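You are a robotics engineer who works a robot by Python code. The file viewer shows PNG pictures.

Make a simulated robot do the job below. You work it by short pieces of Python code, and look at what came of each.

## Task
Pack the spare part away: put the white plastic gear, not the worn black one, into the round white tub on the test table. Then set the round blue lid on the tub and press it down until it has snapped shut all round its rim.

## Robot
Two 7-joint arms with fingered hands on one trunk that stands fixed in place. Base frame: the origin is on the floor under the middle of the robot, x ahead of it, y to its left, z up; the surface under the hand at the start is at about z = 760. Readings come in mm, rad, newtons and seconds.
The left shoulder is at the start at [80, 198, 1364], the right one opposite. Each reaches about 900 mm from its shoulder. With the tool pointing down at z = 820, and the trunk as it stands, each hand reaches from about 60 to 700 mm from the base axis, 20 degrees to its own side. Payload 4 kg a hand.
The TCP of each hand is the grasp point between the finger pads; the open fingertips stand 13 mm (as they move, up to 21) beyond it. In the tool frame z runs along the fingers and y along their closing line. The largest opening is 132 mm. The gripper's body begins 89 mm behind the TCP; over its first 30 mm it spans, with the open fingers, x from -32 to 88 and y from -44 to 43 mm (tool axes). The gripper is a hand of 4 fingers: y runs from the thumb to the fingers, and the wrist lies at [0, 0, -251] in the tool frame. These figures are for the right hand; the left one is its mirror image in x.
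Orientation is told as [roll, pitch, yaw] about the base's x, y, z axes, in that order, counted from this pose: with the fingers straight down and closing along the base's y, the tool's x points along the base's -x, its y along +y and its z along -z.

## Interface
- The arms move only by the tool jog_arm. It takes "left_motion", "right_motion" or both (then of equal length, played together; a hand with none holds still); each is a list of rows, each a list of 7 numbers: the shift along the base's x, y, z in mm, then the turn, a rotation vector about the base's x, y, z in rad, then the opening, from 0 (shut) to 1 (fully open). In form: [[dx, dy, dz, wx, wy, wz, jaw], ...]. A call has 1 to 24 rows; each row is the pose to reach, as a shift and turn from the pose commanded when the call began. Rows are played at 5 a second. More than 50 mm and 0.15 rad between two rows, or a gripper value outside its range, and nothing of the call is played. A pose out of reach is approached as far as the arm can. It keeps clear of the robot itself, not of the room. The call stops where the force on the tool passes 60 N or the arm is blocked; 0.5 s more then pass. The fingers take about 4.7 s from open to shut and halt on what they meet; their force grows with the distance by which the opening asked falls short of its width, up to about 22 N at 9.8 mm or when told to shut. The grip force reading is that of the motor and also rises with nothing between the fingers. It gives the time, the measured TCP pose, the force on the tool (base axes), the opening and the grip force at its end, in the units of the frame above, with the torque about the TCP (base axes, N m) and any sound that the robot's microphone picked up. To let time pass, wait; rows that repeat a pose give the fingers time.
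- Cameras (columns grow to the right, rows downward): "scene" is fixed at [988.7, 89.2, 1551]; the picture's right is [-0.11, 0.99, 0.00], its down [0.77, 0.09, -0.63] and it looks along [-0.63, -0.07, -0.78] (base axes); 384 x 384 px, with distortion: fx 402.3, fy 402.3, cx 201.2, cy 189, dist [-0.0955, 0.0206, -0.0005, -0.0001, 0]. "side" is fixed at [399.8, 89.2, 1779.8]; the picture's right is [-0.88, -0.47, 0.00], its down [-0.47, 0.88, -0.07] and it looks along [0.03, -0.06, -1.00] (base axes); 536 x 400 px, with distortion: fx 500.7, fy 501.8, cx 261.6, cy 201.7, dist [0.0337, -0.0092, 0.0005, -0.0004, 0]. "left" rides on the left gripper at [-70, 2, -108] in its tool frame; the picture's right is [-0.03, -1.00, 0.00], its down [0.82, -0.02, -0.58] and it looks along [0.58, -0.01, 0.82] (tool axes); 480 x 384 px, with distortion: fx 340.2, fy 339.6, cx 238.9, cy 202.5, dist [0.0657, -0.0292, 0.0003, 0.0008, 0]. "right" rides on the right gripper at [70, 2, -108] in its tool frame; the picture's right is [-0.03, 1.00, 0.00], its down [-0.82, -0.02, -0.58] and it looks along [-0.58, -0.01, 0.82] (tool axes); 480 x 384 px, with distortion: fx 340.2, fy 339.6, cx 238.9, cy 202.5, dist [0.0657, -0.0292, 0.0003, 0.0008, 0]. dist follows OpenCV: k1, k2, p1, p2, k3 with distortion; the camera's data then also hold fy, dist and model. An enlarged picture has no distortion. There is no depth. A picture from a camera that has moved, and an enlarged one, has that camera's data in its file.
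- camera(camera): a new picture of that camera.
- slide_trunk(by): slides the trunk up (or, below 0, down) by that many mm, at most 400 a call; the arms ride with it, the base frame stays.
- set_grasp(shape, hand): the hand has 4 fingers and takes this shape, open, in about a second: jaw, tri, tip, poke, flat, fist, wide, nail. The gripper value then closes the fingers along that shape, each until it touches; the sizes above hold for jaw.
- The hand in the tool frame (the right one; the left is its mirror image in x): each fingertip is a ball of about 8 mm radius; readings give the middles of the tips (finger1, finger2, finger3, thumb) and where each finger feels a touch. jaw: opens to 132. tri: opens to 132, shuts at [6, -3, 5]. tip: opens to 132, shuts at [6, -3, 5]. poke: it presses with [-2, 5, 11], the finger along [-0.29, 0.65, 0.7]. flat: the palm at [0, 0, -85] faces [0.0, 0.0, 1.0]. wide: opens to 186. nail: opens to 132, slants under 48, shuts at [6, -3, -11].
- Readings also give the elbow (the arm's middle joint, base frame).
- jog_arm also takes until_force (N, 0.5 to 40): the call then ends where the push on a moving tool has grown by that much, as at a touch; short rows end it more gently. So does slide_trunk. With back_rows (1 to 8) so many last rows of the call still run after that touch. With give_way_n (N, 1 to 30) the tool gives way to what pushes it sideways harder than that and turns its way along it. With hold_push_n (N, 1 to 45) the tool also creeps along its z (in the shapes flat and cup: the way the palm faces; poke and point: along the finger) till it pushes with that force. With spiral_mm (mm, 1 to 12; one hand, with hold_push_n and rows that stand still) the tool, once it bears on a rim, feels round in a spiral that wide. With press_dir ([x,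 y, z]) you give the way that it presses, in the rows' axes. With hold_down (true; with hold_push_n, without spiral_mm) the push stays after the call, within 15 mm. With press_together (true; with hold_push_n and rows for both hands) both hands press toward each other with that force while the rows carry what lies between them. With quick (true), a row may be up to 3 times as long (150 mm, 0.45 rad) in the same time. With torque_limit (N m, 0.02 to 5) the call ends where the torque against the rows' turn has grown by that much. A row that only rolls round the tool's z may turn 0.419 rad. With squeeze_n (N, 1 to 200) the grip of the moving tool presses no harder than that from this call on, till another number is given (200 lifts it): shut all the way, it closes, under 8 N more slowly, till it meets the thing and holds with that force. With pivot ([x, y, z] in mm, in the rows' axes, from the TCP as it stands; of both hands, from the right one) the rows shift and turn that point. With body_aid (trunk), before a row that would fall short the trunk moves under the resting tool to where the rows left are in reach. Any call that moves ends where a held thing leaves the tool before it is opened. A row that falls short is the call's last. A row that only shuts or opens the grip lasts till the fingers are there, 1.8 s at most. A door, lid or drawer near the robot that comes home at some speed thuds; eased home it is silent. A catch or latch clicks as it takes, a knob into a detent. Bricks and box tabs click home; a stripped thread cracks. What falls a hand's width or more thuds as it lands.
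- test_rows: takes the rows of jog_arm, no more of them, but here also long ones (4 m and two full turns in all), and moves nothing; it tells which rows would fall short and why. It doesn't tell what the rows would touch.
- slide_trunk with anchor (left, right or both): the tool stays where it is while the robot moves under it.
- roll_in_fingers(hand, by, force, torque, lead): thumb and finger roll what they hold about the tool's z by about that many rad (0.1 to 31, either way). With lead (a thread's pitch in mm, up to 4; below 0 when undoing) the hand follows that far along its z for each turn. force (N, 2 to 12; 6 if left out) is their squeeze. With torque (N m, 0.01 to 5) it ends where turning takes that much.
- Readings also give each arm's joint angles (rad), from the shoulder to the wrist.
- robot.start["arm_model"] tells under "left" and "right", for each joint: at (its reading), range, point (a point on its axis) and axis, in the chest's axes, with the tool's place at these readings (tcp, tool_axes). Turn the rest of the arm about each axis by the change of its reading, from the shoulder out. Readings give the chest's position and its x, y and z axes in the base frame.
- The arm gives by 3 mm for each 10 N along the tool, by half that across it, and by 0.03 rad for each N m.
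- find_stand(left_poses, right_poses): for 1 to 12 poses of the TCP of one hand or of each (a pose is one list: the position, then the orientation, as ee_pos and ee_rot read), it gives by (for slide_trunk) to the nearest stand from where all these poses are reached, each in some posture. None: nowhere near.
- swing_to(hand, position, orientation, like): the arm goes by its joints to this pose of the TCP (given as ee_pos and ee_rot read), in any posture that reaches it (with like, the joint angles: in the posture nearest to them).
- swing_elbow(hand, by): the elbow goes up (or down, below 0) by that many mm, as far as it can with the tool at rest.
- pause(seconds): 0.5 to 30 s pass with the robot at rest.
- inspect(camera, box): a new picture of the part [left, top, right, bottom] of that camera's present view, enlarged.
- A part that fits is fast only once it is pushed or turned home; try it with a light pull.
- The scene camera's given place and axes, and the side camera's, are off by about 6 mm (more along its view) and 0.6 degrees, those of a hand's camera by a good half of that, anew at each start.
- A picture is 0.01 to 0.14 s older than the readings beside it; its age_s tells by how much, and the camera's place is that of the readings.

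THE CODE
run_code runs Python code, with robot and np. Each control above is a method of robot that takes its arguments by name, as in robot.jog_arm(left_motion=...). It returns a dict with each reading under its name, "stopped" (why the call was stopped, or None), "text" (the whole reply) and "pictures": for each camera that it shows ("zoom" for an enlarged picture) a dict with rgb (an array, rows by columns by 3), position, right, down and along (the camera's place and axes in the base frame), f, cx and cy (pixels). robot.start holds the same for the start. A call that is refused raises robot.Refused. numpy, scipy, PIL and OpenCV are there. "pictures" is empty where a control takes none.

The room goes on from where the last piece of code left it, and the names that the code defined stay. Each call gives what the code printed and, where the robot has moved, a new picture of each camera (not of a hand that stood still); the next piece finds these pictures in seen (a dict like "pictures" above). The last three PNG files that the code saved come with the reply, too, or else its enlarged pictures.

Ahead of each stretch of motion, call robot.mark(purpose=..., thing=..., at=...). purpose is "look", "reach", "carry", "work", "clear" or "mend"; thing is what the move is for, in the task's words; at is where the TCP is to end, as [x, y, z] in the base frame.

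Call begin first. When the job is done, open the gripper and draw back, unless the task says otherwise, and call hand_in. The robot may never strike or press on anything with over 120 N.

Request:
begin()

```text
The code runs in /workdir/runs/start0.
time_s: 0.0
left_ee_pos: [356.5, 152.4, 1018.7]
left_ee_rot: [0.0, 0.0, 0.0]
left_force: [-0.2, 0.0, 0.1]
left_torque: [0.01, -0.01, -0.01]
left_gripper_width: 132.0
left_grip_force: 0.1
left_shape: jaw
left_fingertips: [[-18.1, 73.9, 4.9], [18.3, 74.0, 5.2], [17.4, -73.6, 5.5], [-18.2, -74.6, 5.2]]
left_joint angles: [-0.157, -0.974, 1.634, 1.396, 1.857, 2.848, -2.698]
left_elbow: [71.2, 198.1, 1159.0]
right_ee_pos: [369.4, -122.1, 1017.4]
right_ee_rot: [0.0, -0.001, 0.0]
right_force: [-0.7, 0.4, -0.2]
right_torque: [0.01, -0.02, -0.02]
right_gripper_width: 131.8
right_grip_force: 0.0
right_shape: jaw
right_fingertips: [[18.6, 74.0, 5.1], [-18.1, 73.5, 5.0], [-18.3, -74.5, 5.8], [17.7, -74.2, 5.5]]
right_joint angles: [-0.255, -0.88, 1.628, 1.312, 1.847, 2.861, 0.531]
right_elbow: [89.9, -195.9, 1159.8]
trunk travel left (down, up): [-773.0, 67.0]
chest position: [0.5, 0.1, 1363.4]
chest axes: [[1.0, 0.0, -0.0009], [0.0, 1.0, 0.0], [0.0009, 0.0, 1.0]]
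at 0 s; pictures: scene, right, left, side
```

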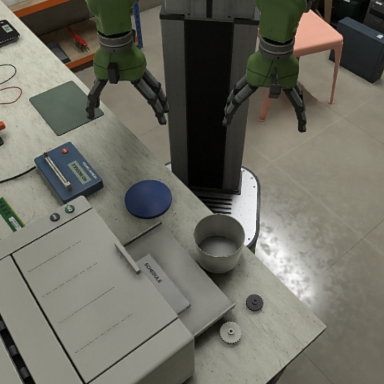

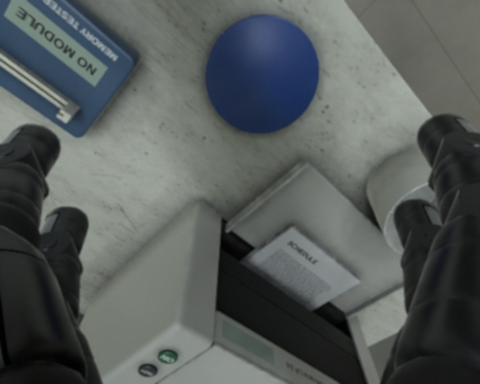

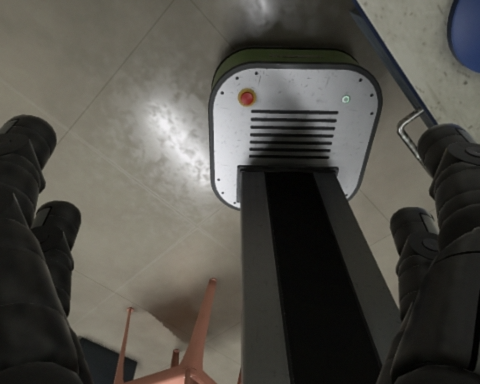

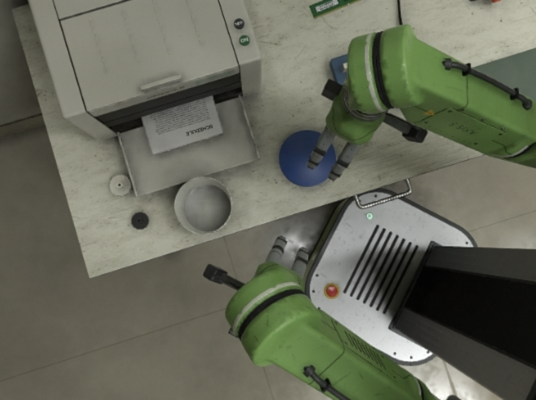

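```python
import cv2, pickle
from PIL import Image
print(robot.start.keys())
P=robot.start['pictures']
for k,v in P.items():
    print(k,{a:(b if a!='rgb' else b.shape) for a,b in v.items()})
print(robot.start['arm_model'])
z1=robot.inspect(camera='scene',box=[180,200,290,360])
z2=robot.inspect(camera='side',box=[90,140,250,260])
z3=robot.inspect(camera='scene',box=[110,160,190,240])
for z in (z1,z2,z3):
    print({a:(b if a!='rgb' else b.shape) for a,b in z['pictures']['zoom'].items()})
```

```text
dict_keys(['stopped', 'text', 'time_s', 'left_ee_pos', 'left_ee_rot', 'left_force', 'left_torque', 'left_gripper_width', 'left_grip_force', 'left_shape', 'left_fingertips', 'left_joint angles', 'left_elbow', 'right_ee_pos', 'right_ee_rot', 'right_force', 'right_torque', 'right_gripper_width', 'right_grip_force', 'right_shape', 'right_fingertips', 'right_joint angles', 'right_elbow', 'trunk travel left (down, up)', 'chest position', 'chest axes', 'pictures', 'arm_model'])
scene {'position': array([ 988.7,   89.2, 1551. ]), 'right': array([-0.1147,  0.9934,  0.    ]), 'down': array([ 0.7713,  0.089 , -0.6302]), 'along': array([-0.626 , -0.0723, -0.7764]), 'f': 402.3, 'cx': 201.2, 'cy': 189.0, 'fy': 402.3, 'dist': array([-0.0955,  0.0206, -0.0005, -0.0001,  0.    ]), 'model': 'radial', 'age_s': 0.094, 'rgb': (384, 384, 3)}
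right {'position': array([ 297.6, -121.7, 1125.9]), 'right': array([ 2.650e-02,  9.997e-01, -7.000e-04]), 'down': array([ 0.8166, -0.0212,  0.5768]), 'along': array([ 0.5766, -0.0158, -0.8168]), 'f': 340.2, 'cx': 238.9, 'cy': 202.5, 'fy': 339.6, 'dist': array([ 0.0657, -0.0292,  0.0003,  0.0008,  0.    ]), 'model': 'radial', 'age_s': 0.095, 'rgb': (384, 480, 3)}
left {'position': array([ 426.5,  155.5, 1125.3]), 'right': array([ 2.570e-02, -9.997e-01, -8.000e-04]), 'down': array([-0.8164, -0.0214,  0.5771]), 'along': array([-0.577 , -0.0142, -0.8166]), 'f': 340.2, 'cx': 238.9, 'cy': 202.5, 'fy': 339.6, 'dist': array([ 0.0657, -0.0292,  0.0003,  0.0008,  0.    ]), 'model': 'radial', 'age_s': 0.094, 'rgb': (384, 480, 3)}
side {'position': array([ 399.8,   89.2, 1779.8]), 'right': array([-0.8836, -0.4682,  0.    ]), 'down': array([-0.4671,  0.8814, -0.0712]), 'along': array([ 0.0333, -0.0629, -0.9975]), 'f': 500.7, 'cx': 261.6, 'cy': 201.7, 'fy': 501.8, 'dist': array([ 0.0337, -0.0092,  0.0005, -0.0004,  0.    ]), 'model': 'radial', 'age_s': 0.079, 'rgb': (400, 536, 3)}
{'left': {'at': [-0.15725, -0.97302, 1.6345, 1.39626, 1.85738, 2.84873, -2.69741], 'range': [[-1.8675, 1.8675], [-1.15192, 2.16421], [-0.45379, 1.65806], [0.03491, 2.56563], [-2.86234, 2.86234], [-2.86234, 2.86234], [-3.00197, 3.00197]], 'point': [[78.7, 197.5, 100.3], [78.8, 197.5, 0.2], [-58.2, 219.2, -94.4], [71.8, 198.6, -204.7], [173.7, 182.4, -190.8], [354.7, 153.7, -93.5], [354.8, 153.7, -163.5]], 'axis': [[-0.0009, 0.0, 1.0], [-0.1567, -0.9877, -0.0002], [-0.1567, -0.9877, -0.0002], [-0.1567, -0.9877, -0.0002], [-0.8725, 0.1385, -0.4686], [-0.7825, 0.3719, 0.4994], [-0.0011, -0.0001, 1.0]], 'slides': [False, False, False, False, False, False, False], 'tcp': [355.0, 153.7, -344.9], 'tool_axes': [[-1.0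, -0.0001, -0.001], [-0.0001, 1.0, 0.0001], [0.0011, 0.0001, -1.0]]}, 'right': {'at': [-0.25517, -0.88017, 1.62839, 1.31214, 1.84691, 2.86007, 0.53128], 'range': [[-1.8675, 1.8675], [-1.15192, 2.16421], [-0.45379, 1.65806], [0.03491, 2.56563], [-2.86234, 2.86234], [-2.86234, 2.86234], [-3.00197, 3.00197]], 'point': [[78.7, -197.6, 100.2], [78.8, -197.6, 0.2], [-46.4, -230.3, -106.9], [89.8, -194.8, -205.3], [189.6, -168.7, -191.1], [366.7, -122.5, -93.4], [366.8, -122.5, -163.4]], 'axis': [[0.0009, 0.0, -1.0], [0.2524, -0.9676, 0.0002], [0.2524, -0.9676, 0.0002], [0.2524, -0.9676, 0.0002], [0.8535, 0.2227, 0.471], [0.7471, 0.4388, -0.4993], [0.001, 0.0001, -1.0]], 'slides': [False, False, False, False, False, False, False], 'tcp': [366.9, -122.5, -344.7], 'tool_axes': [[-1.0, 0.0, -0.001], [0.0, 1.0, 0.0001], [0.001, 0.0001, -1.0]]}}
{'position': array([ 988.7,   89.2, 1551. ]), 'right': array([-0.1147,  0.9934,  0.    ]), 'down': array([ 0.7713,  0.089 , -0.6302]), 'along': array([-0.626 , -0.0723, -0.7764]), 'f': 942.1, 'cx': 110.9, 'cy': -25.8, 'age_s': 0.094, 'rgb': (384, 384, 3)}
{'position': array([ 399.8,   89.2, 1779.8]), 'right': array([-0.8836, -0.4682,  0.    ]), 'down': array([-0.4671,  0.8814, -0.0712]), 'along': array([ 0.0333, -0.0629, -0.9975]), 'f': 1655.9, 'cx': 569.6, 'cy': 203.4, 'age_s': 0.079, 'rgb': (396, 536, 3)}
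{'position': array([ 988.7,   89.2, 1551. ]), 'right': array([-0.1147,  0.9934,  0.    ]), 'down': array([ 0.7713,  0.089 , -0.6302]), 'along': array([-0.626 , -0.0723, -0.7764]), 'f': 1918.3, 'cx': 437.5, 'cy': 138.9, 'age_s': 0.094, 'rgb': (384, 384, 3)}
at 0 s; pictures: 002_zoom.png, 003_zoom.png, 004_zoom.png
```

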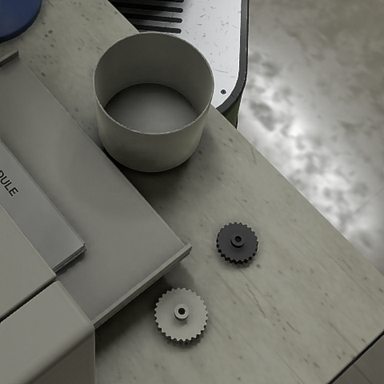

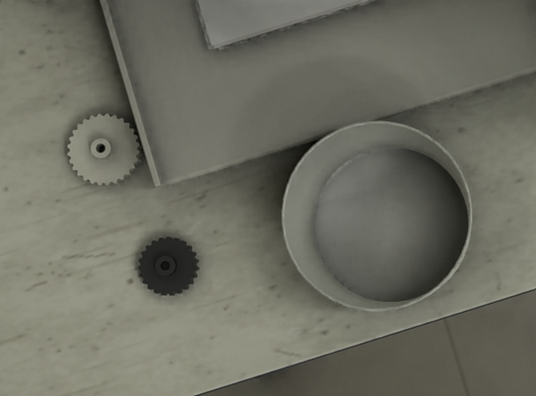

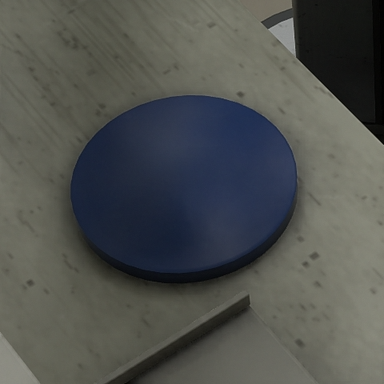

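```python
def zoom(cam,box):
    return robot.inspect(camera=cam,box=box)['pictures']['zoom']
def ray(p,u,v):
    fx=p['f'];fy=p.get('fy',fx)
    if 'dist' in p:
        K=np.array([[fx,0,p['cx']],[0,fy,p['cy']],[0,0,1]])
        x,y=cv2.undistortPoints(np.array([[[u,v]]],float),K,np.array(p['dist']))[0,0]
    else:
        x=(u-p['cx'])/fx;y=(v-p['cy'])/fy
    d=p['along']+x*p['right']+y*p['down']
    return np.array(p['position'],float),d/np.linalg.norm(d)
def onz(p,u,v,z):
    o,d=ray(p,u,v); return o+d*(z-o[2])/d[2]
def proj(p,X):
    X=np.atleast_2d(X)-p['position']
    c=np.stack([X@p['right'],X@p['down'],X@p['along']],1)
    x=c[:,0]/c[:,2];y=c[:,1]/c[:,2]
    if 'dist' in p:
        k1,k2,p1,p2,k3=p['dist'];r=x*x+y*y;s=1+k1*r+k2*r*r+k3*r**3
        x,y=x*s+2*p1*x*y+p2*(r+2*x*x),y*s+p1*(r+2*y*y)+2*p2*x*y
    return np.stack([p['f']*x+p['cx'],p.get('fy',p['f'])*y+p['cy']],1)
def tri(*obs):
    A=np.zeros((3,3));b=np.zeros(3);rs=[ray(*o) for o in obs]
    for o,d in rs:
        M=np.eye(3)-np.outer(d,d);A+=M;b+=M@o
    X=np.linalg.solve(A,b)
    return X,[np.linalg.norm(np.cross(X-o,d)) for o,d in rs]
def save(p,name,s=2):
    im=p['rgb'] if isinstance(p,dict) else p
    Image.fromarray(cv2.resize(np.asarray(im),None,fx=s,fy=s,interpolation=cv2.INTER_CUBIC)).save(name)
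np.set_printoptions(precision=2,suppress=True)
Z={}
Z['sc_tub']=zoom('scene',[186,210,252,276])
Z['sd_tub']=zoom('side',[160,172,250,239])
Z['sc_gear']=zoom('scene',[205,285,269,349])
Z['sd_gear']=zoom('side',[85,165,175,232])
Z['sc_lid']=zoom('scene',[117,167,181,231])
Z['sd_lid']=zoom('side',[262,124,352,191])
Z['r_lid']=zoom('right',[180,5,350,141])
def pair(a,b):
    A=a['rgb'];B=b['rgb'];h=max(A.shape[0],B.shape[0])
    o=np.zeros((h,A.shape[1]+B.shape[1],3),np.uint8);o[:A.shape[0],:A.shape[1]]=A;o[:B.shape[0],A.shape[1]:]=B
    return o
save(pair(Z['sc_tub'],Z['sd_tub']),'a.png')
save(pair(Z['sc_gear'],Z['sd_gear']),'b.png')
save(pair(Z['sc_lid'],Z['sd_lid']),'c.png')
```

```text
at 0 s; pictures: a.png, b.png, c.png
```

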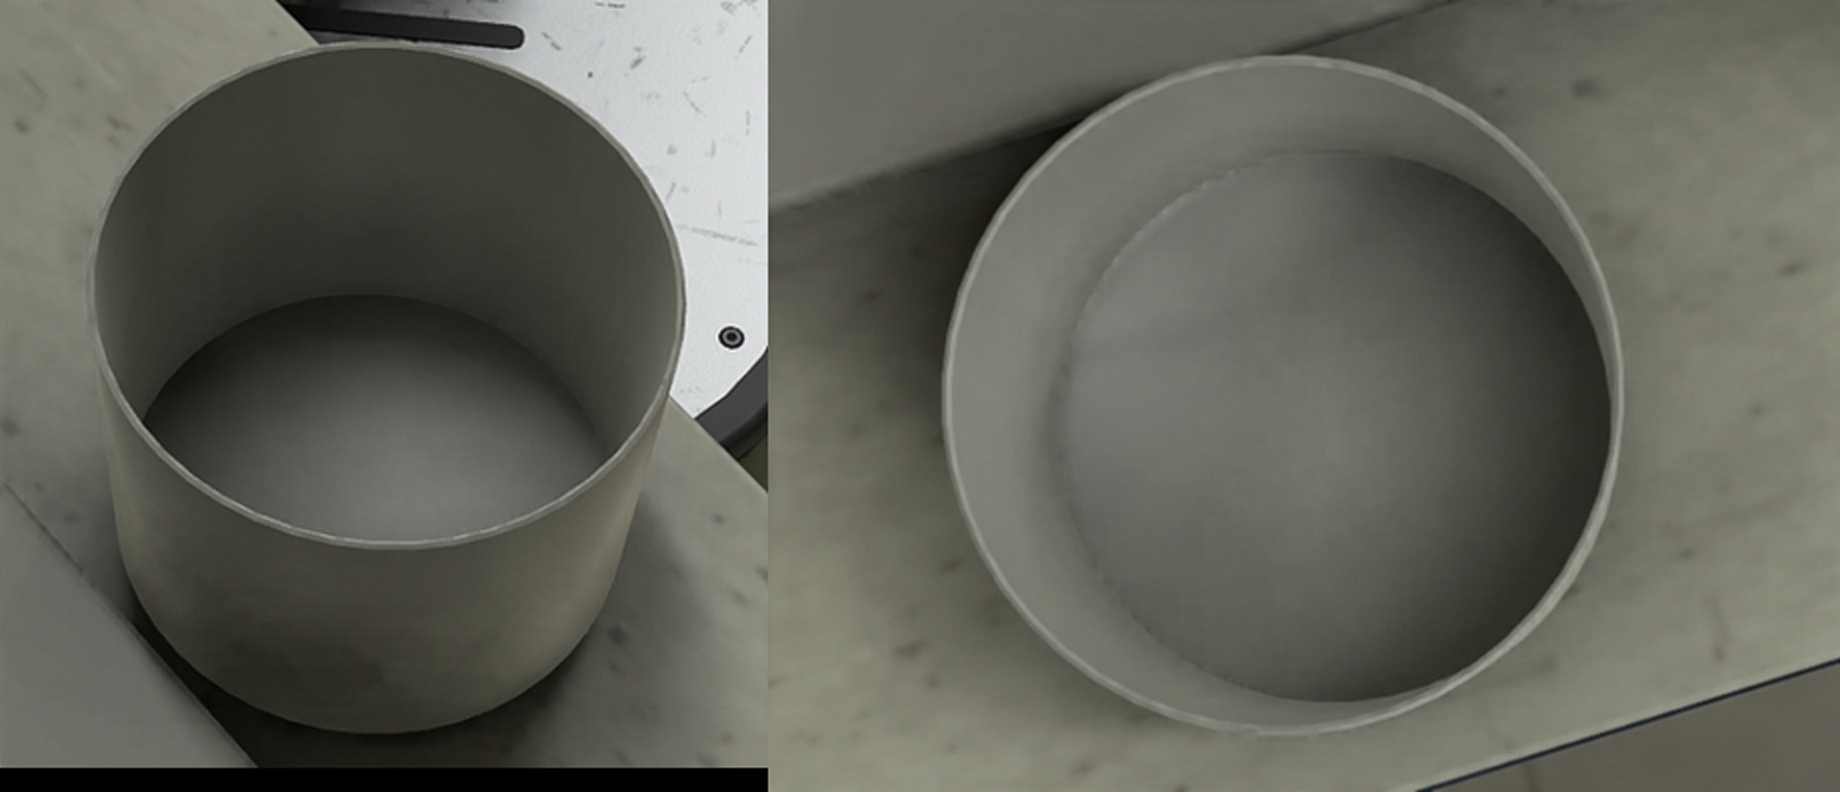

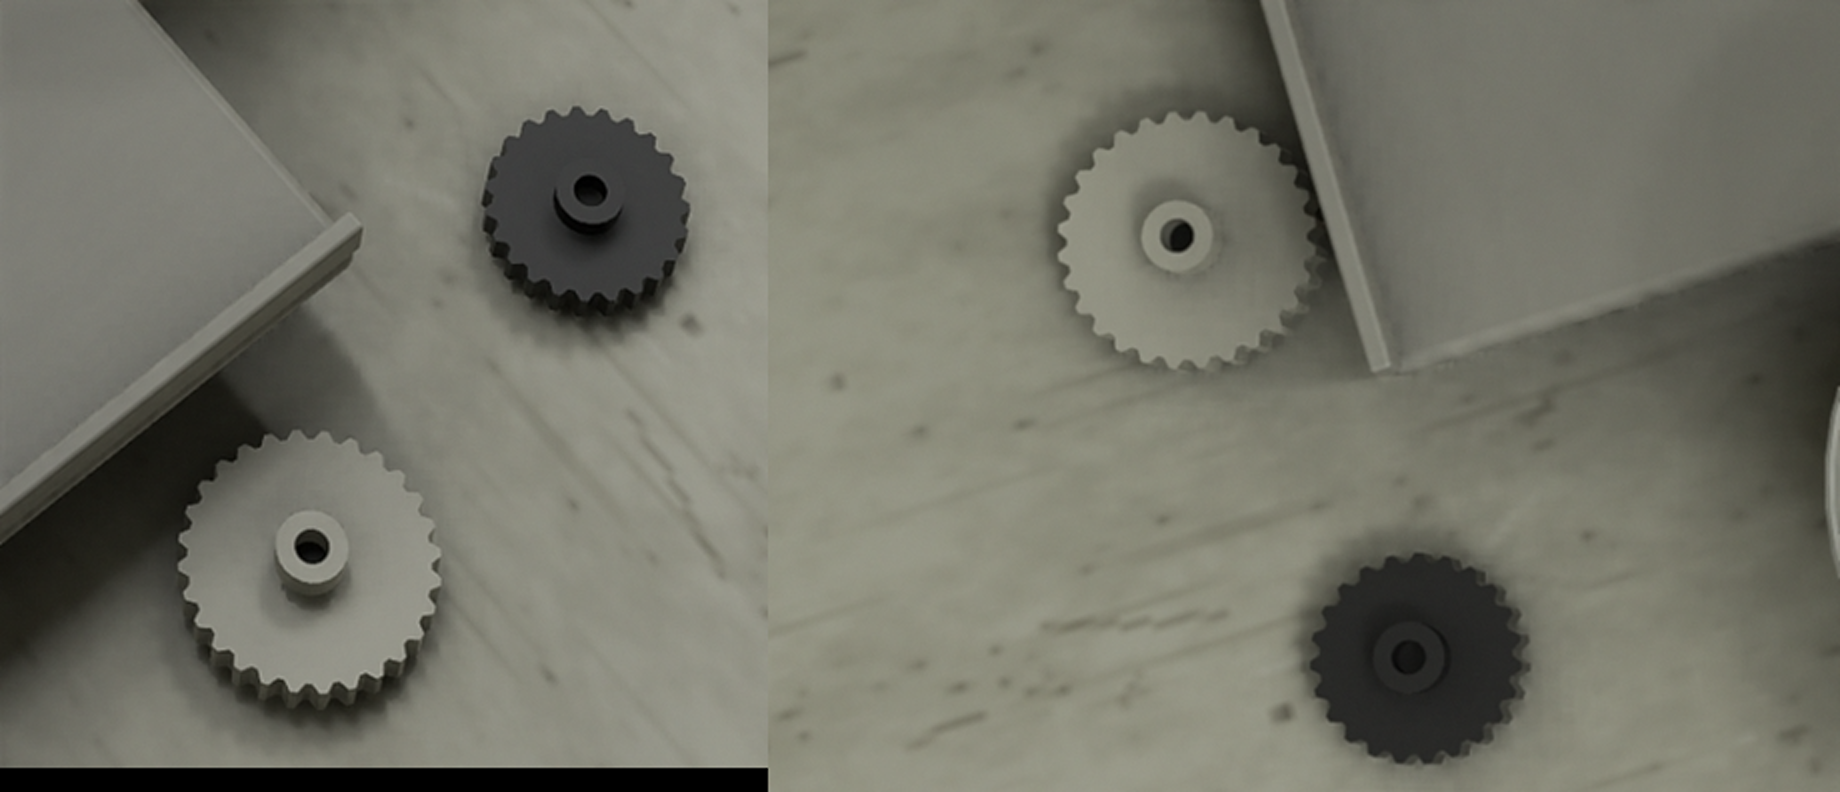

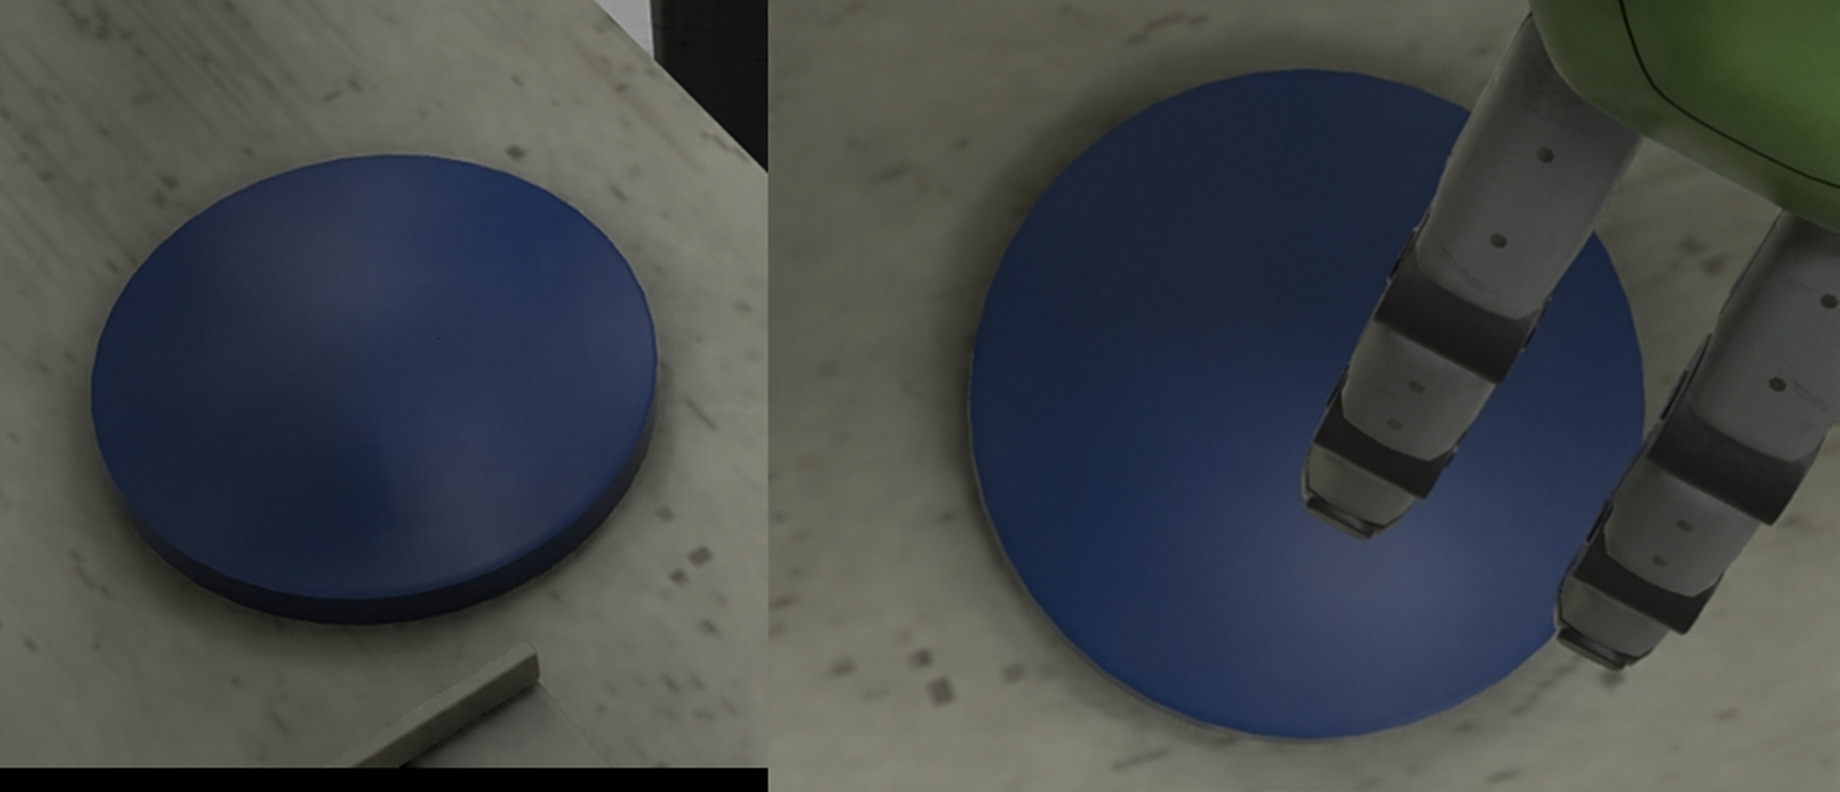

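```python
from scipy.optimize import least_squares
def L(u,v): return ((u+.5)/2-.5,(v+.5)/2-.5)
def Rr(u,v): return ((u-768+.5)/2-.5,(v+.5)/2-.5)
def T(n,a,b): return tri((Z['sc_'+n],*L(*a)),(Z['sd_'+n],*Rr(*b)))
print('white hub',T('gear',(312,546),(1177,236)))
print('white top',T('gear',(310,563),(1188,240)))
print('black hub',T('gear',(590,190),(1409,657)))
print('speck',T('gear',(690,323),(1283,712)))
print('tray corner',T('gear',(357,220),(1381,369)))
print('specks',T('lid',(700,556),(940,691)),T('lid',(680,577),(920,657)))
print('speck tub',T('tub',(10,427),(1583,88)))
def fitc(obs,x0):
    def res(x):
        r=[]
        for p,pts in obs:
            for u,v in pts:
                X=onz(p,u,v,x[2]); r.append(np.hypot(*(X[:2]-x[:2]))-x[3])
        return r
    s=least_squares(res,x0);return s.x,np.std(s.fun)
rim_sc=[L(*a) for a in [(87,290),(386,41),(686,300),(390,550),(150,445),(620,470),(200,92),(580,100)]]
rim_sd=[Rr(*a) for a in [(942,400),(1285,55),(1624,400),(1280,736),(1040,157),(1525,155),(1040,636),(1524,640)]]
print('rim',fitc([(Z['sc_tub'],rim_sc),(Z['sd_tub'],rim_sd)],[520,90,840,55]))
lid_sc=[L(*a) for a in [(91,390),(395,154),(657,360),(360,599),(200,555),(560,525),(200,213),(570,205)]]
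lid_sd=[Rr(*a) for a in [(971,400),(1305,68),(1645,400),(1305,738),(1070,167),(1070,642),(1540,645)]]
print('lid',fitc([(Z['sc_lid'],lid_sc),(Z['sd_lid'],lid_sd)],[400,-90,770,55]))
bot_sd=[Rr(*a) for a in [(1060,425),(1335,150),(1335,702),(1530,230),(1140,230),(1140,622)]]
bot_sc=[L(*a) for a in [(365,294),(148,410),(600,440),(240,325),(500,332)]]
print('floor',fitc([(Z['sc_tub'],bot_sc),(Z['sd_tub'],bot_sd)],[520,90,770,55]))
save(Z['r_lid'],'a.png')
save(zoom('scene',[60,190,280,384]),'b.png',3)
save(zoom('side',[20,40,300,280]),'c.png',2)
```

```text
white hub (array([705.79, 123.2 , 762.1 ]), [np.float64(7.236855407214056), np.float64(7.236855407214028)])
white top (array([706.02, 123.26, 754.58]), [np.float64(7.191256090357556), np.float64(7.191256090357591)])
black hub (array([635.77, 168.24, 759.61]), [np.float64(7.159709618539564), np.float64(7.159709618539541)])
speck (array([653.22, 187.84, 747.43]), [np.float64(7.2018215925185585), np.float64(7.201821592518596)])
tray corner (array([657.47, 126.06, 785.73]), [np.float64(7.001662978715701), np.float64(7.001662978715692)])
specks (array([426.64, -32.17, 750.05]), [np.float64(7.195805660465448), np.float64(7.195805660465426)]) (array([432.5 , -35.58, 750.3 ]), [np.float64(6.986192640252952), np.float64(6.986192640252993)])
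speck tub (array([516.52,   8.24, 749.45]), [np.float64(7.121060402327132), np.float64(7.121060402327101)])
rim (array([526.25,  81.04, 830.12,  55.21]), np.float64(4.490530917147831))
lid (array([ 392.84, -106.25,  760.08,   59.16]), np.float64(4.869029702329152))
floor (array([525.76,  82.2 , 749.21,  48.97]), np.float64(5.030495577977257))
at 0 s; pictures: a.png, b.png, c.png
```

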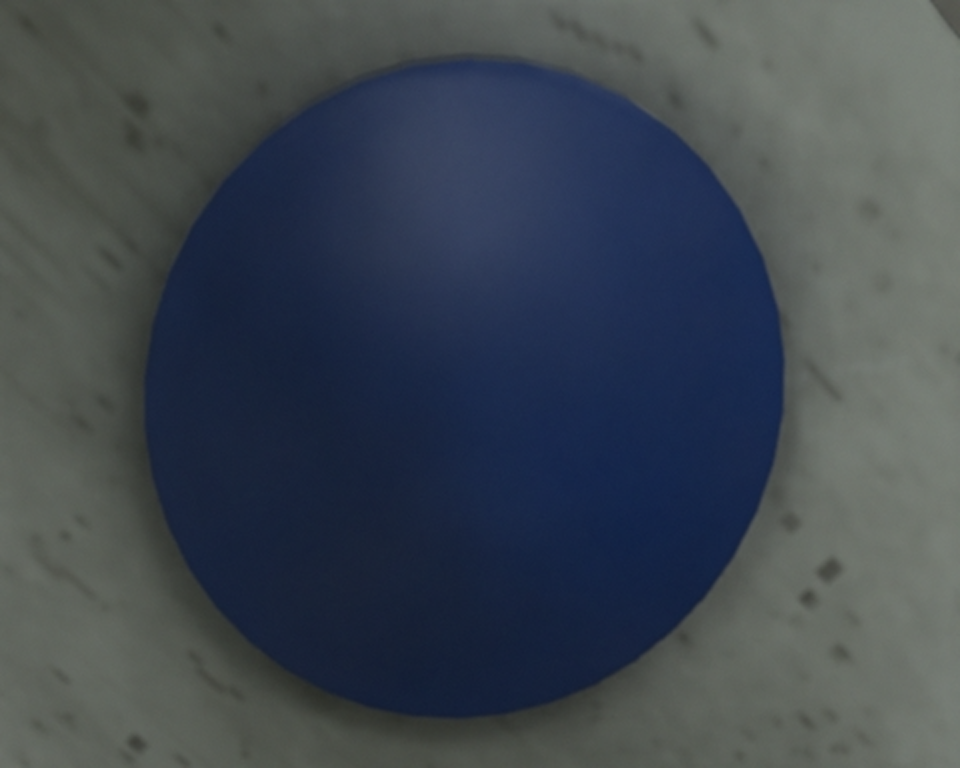

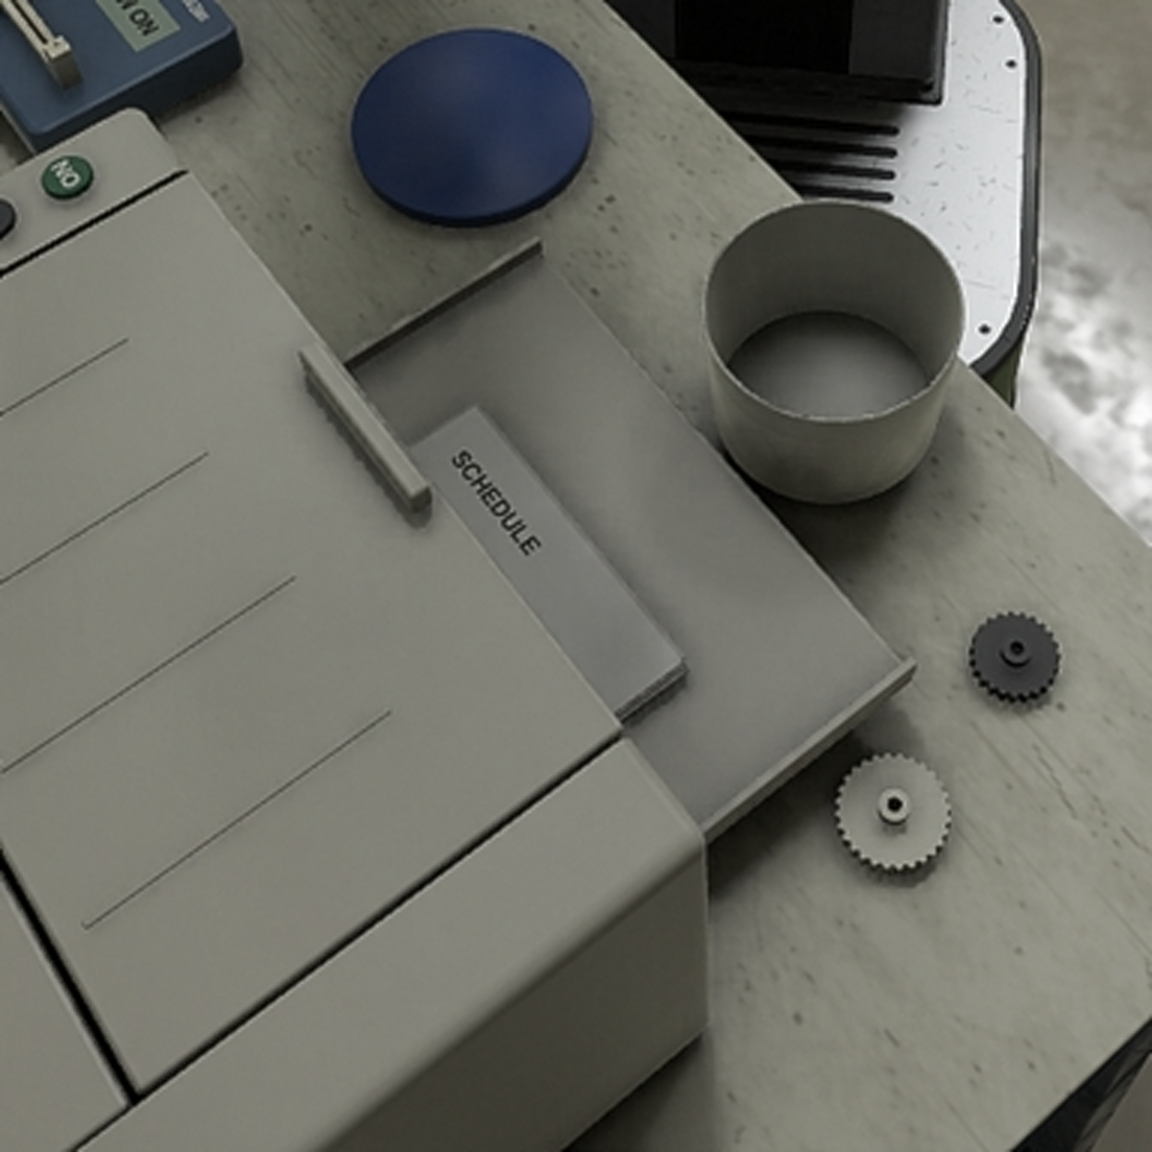

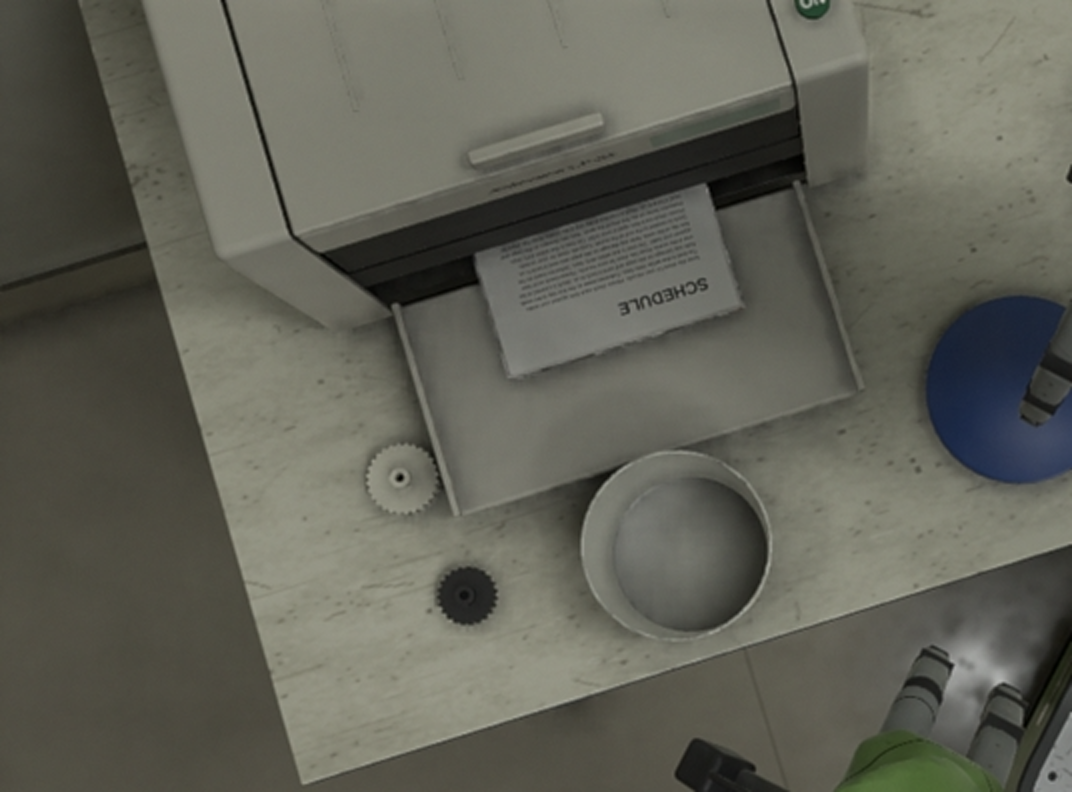

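```python
from scipy.spatial.transform import Rotation as Rot
R0=np.diag([-1.,1,-1])
def Rtool(rpy): return Rot.from_euler('xyz',rpy).as_matrix()@R0
def tips(r,h):
    return np.array(r[h+'_ee_pos'])+np.array(r[h+'_fingertips'])@Rtool(r[h+'_ee_rot']).T
S=robot.start
def draw(p,pts,s=2,col=(255,0,0),rad=None,im=None):
    if im is None: im=cv2.resize(p['rgb'],None,fx=s,fy=s,interpolation=cv2.INTER_CUBIC)
    for X,q in zip(np.atleast_2d(pts),proj(p,pts)):
        c=tuple(int(round(a)) for a in (q+.5)*s-.5)
        if max(abs(c[0]),abs(c[1]))>1e4: continue
        cv2.circle(im,c,1,col,-1)
        if rad: cv2.circle(im,c,int(rad*s*p['f']/((X-p['position'])@p['along'])),col,1)
    return im
def gam(p,g=0.6):
    q=dict(p);q['rgb']=(255*(p['rgb']/255.)**g).astype(np.uint8);return q
Z['sc_R']=zoom('scene',[75,35,175,135])
Z['sc_L']=zoom('scene',[215,40,315,140])
Z['sd_L']=zoom('side',[245,220,335,287])
Image.fromarray(draw(gam(Z['sc_R']),tips(S,'right'),3,rad=8)).save('a.png')
Image.fromarray(draw(gam(Z['sc_L']),tips(S,'left'),3,rad=8)).save('b.png')
Image.fromarray(np.vstack([draw(gam(Z['sd_L']),tips(S,'left'),2,rad=8),draw(gam(Z['sd_lid']),tips(S,'right'),2,rad=8)])).save('c.png')
```

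```text
at 0 s; pictures: a.png, b.png, c.png
```

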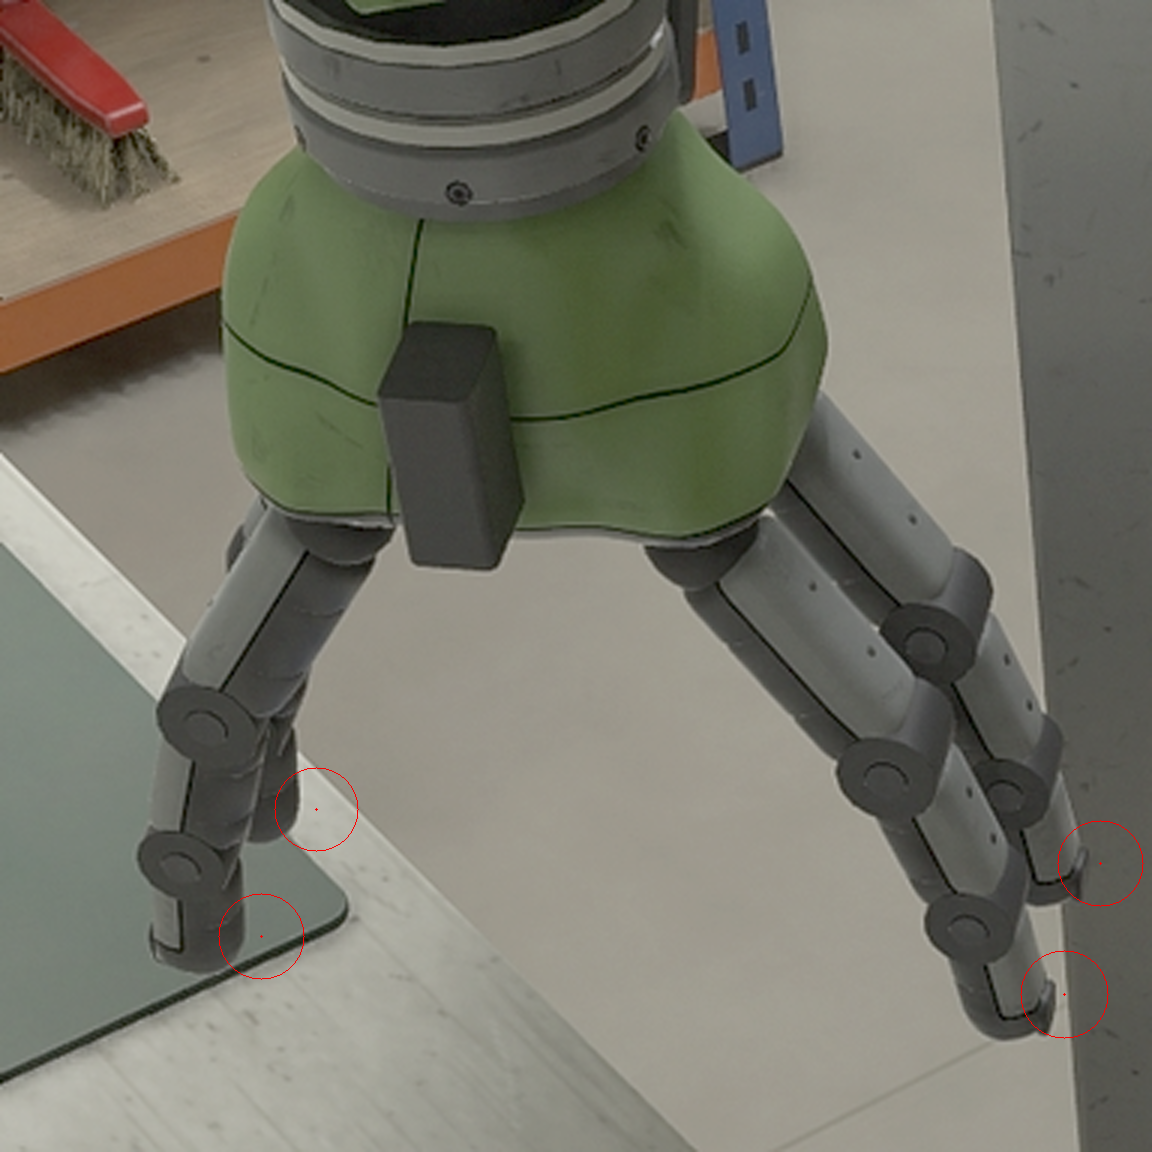

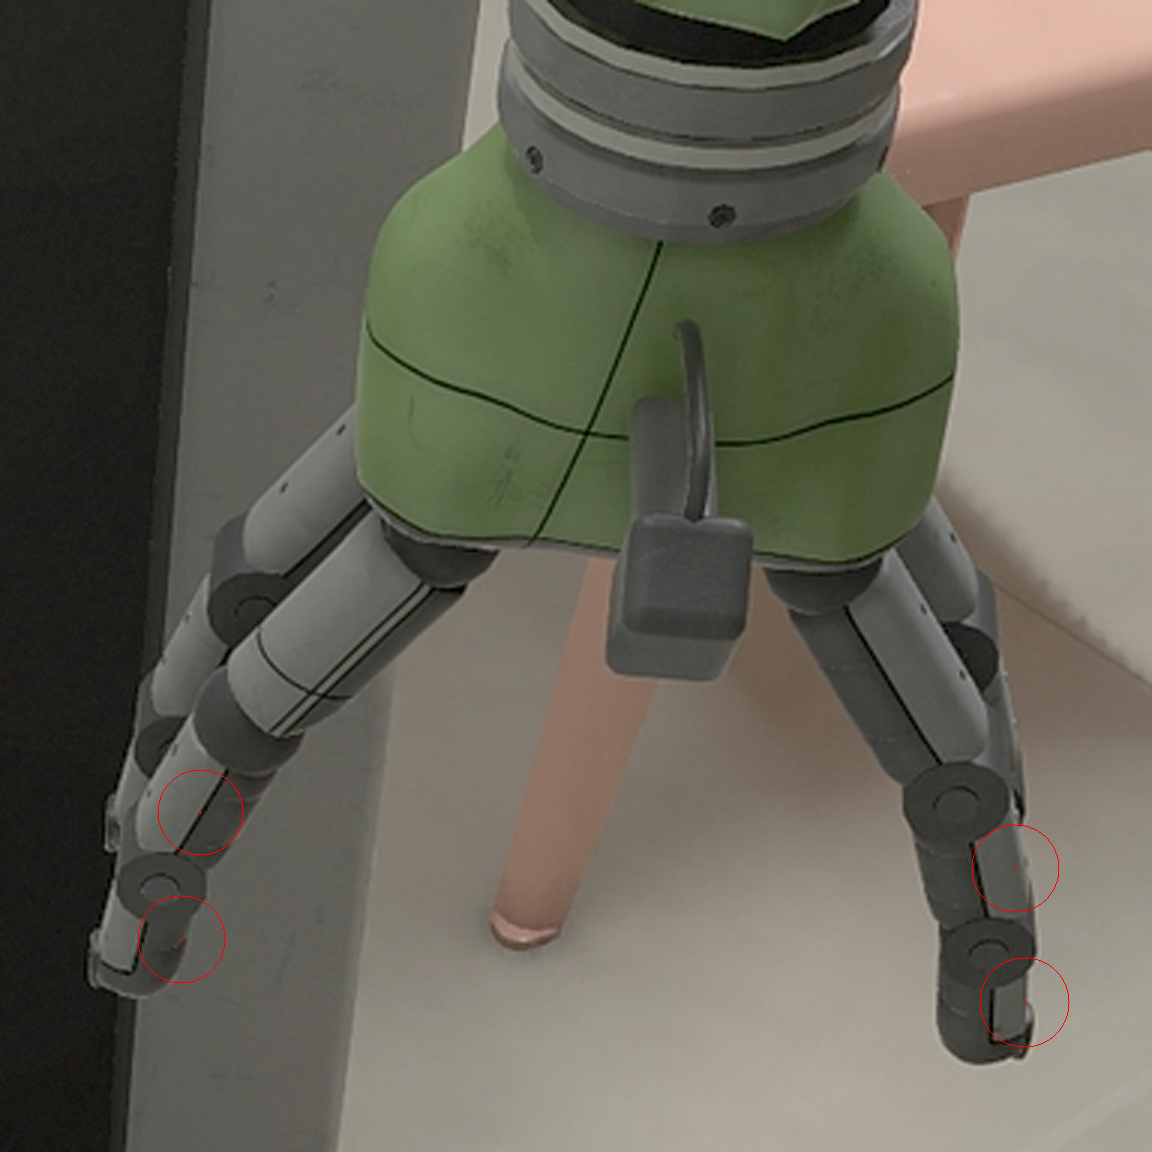

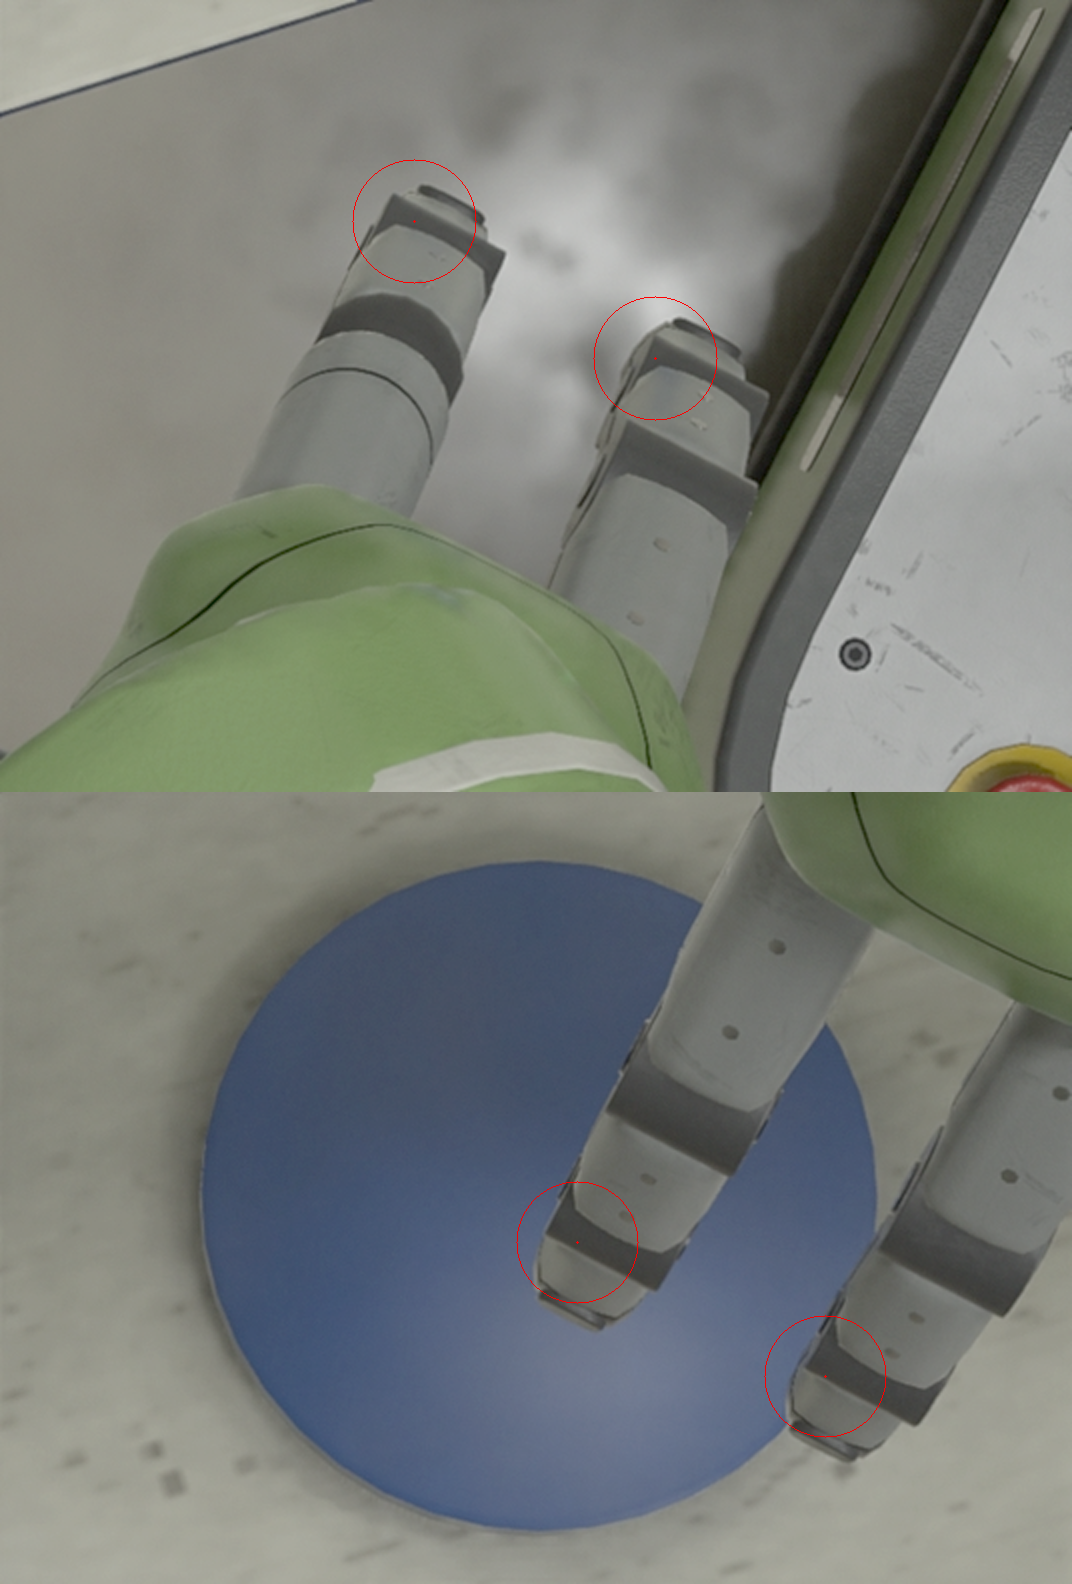

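```python
Z['r_full']=zoom('right',[0,0,480,384]);Z['l_full']=zoom('left',[0,0,480,384])
Image.fromarray(draw(gam(Z['r_full']),tips(S,'right'),3,rad=8)).save('a.png')
Image.fromarray(draw(gam(Z['l_full']),tips(S,'left'),3,rad=8)).save('b.png')
Z['r_tub']=zoom('right',[280,120,480,280])
save(gam(Z['r_tub']),'c.png')
for k in ['r_full','l_full','r_lid']: print({a:b for a,b in Z[k].items() if a!='rgb'})
```

```text
{'position': array([ 297.6, -121.7, 1125.9]), 'right': array([ 0.03,  1.  , -0.  ]), 'down': array([ 0.82, -0.02,  0.58]), 'along': array([ 0.58, -0.02, -0.82]), 'f': 345.6, 'cx': 239.3, 'cy': 202.2, 'age_s': 0.095}
{'position': array([ 426.5,  155.5, 1125.3]), 'right': array([ 0.03, -1.  , -0.  ]), 'down': array([-0.82, -0.02,  0.58]), 'along': array([-0.58, -0.01, -0.82]), 'f': 345.6, 'cx': 239.3, 'cy': 202.2, 'age_s': 0.094}
{'position': array([ 297.6, -121.7, 1125.9]), 'right': array([ 0.03,  1.  , -0.  ]), 'down': array([ 0.82, -0.02,  0.58]), 'along': array([ 0.58, -0.02, -0.82]), 'f': 967.7, 'cx': 166.9, 'cy': 555.1, 'age_s': 0.095}
at 0 s; pictures: a.png, b.png, c.png
```

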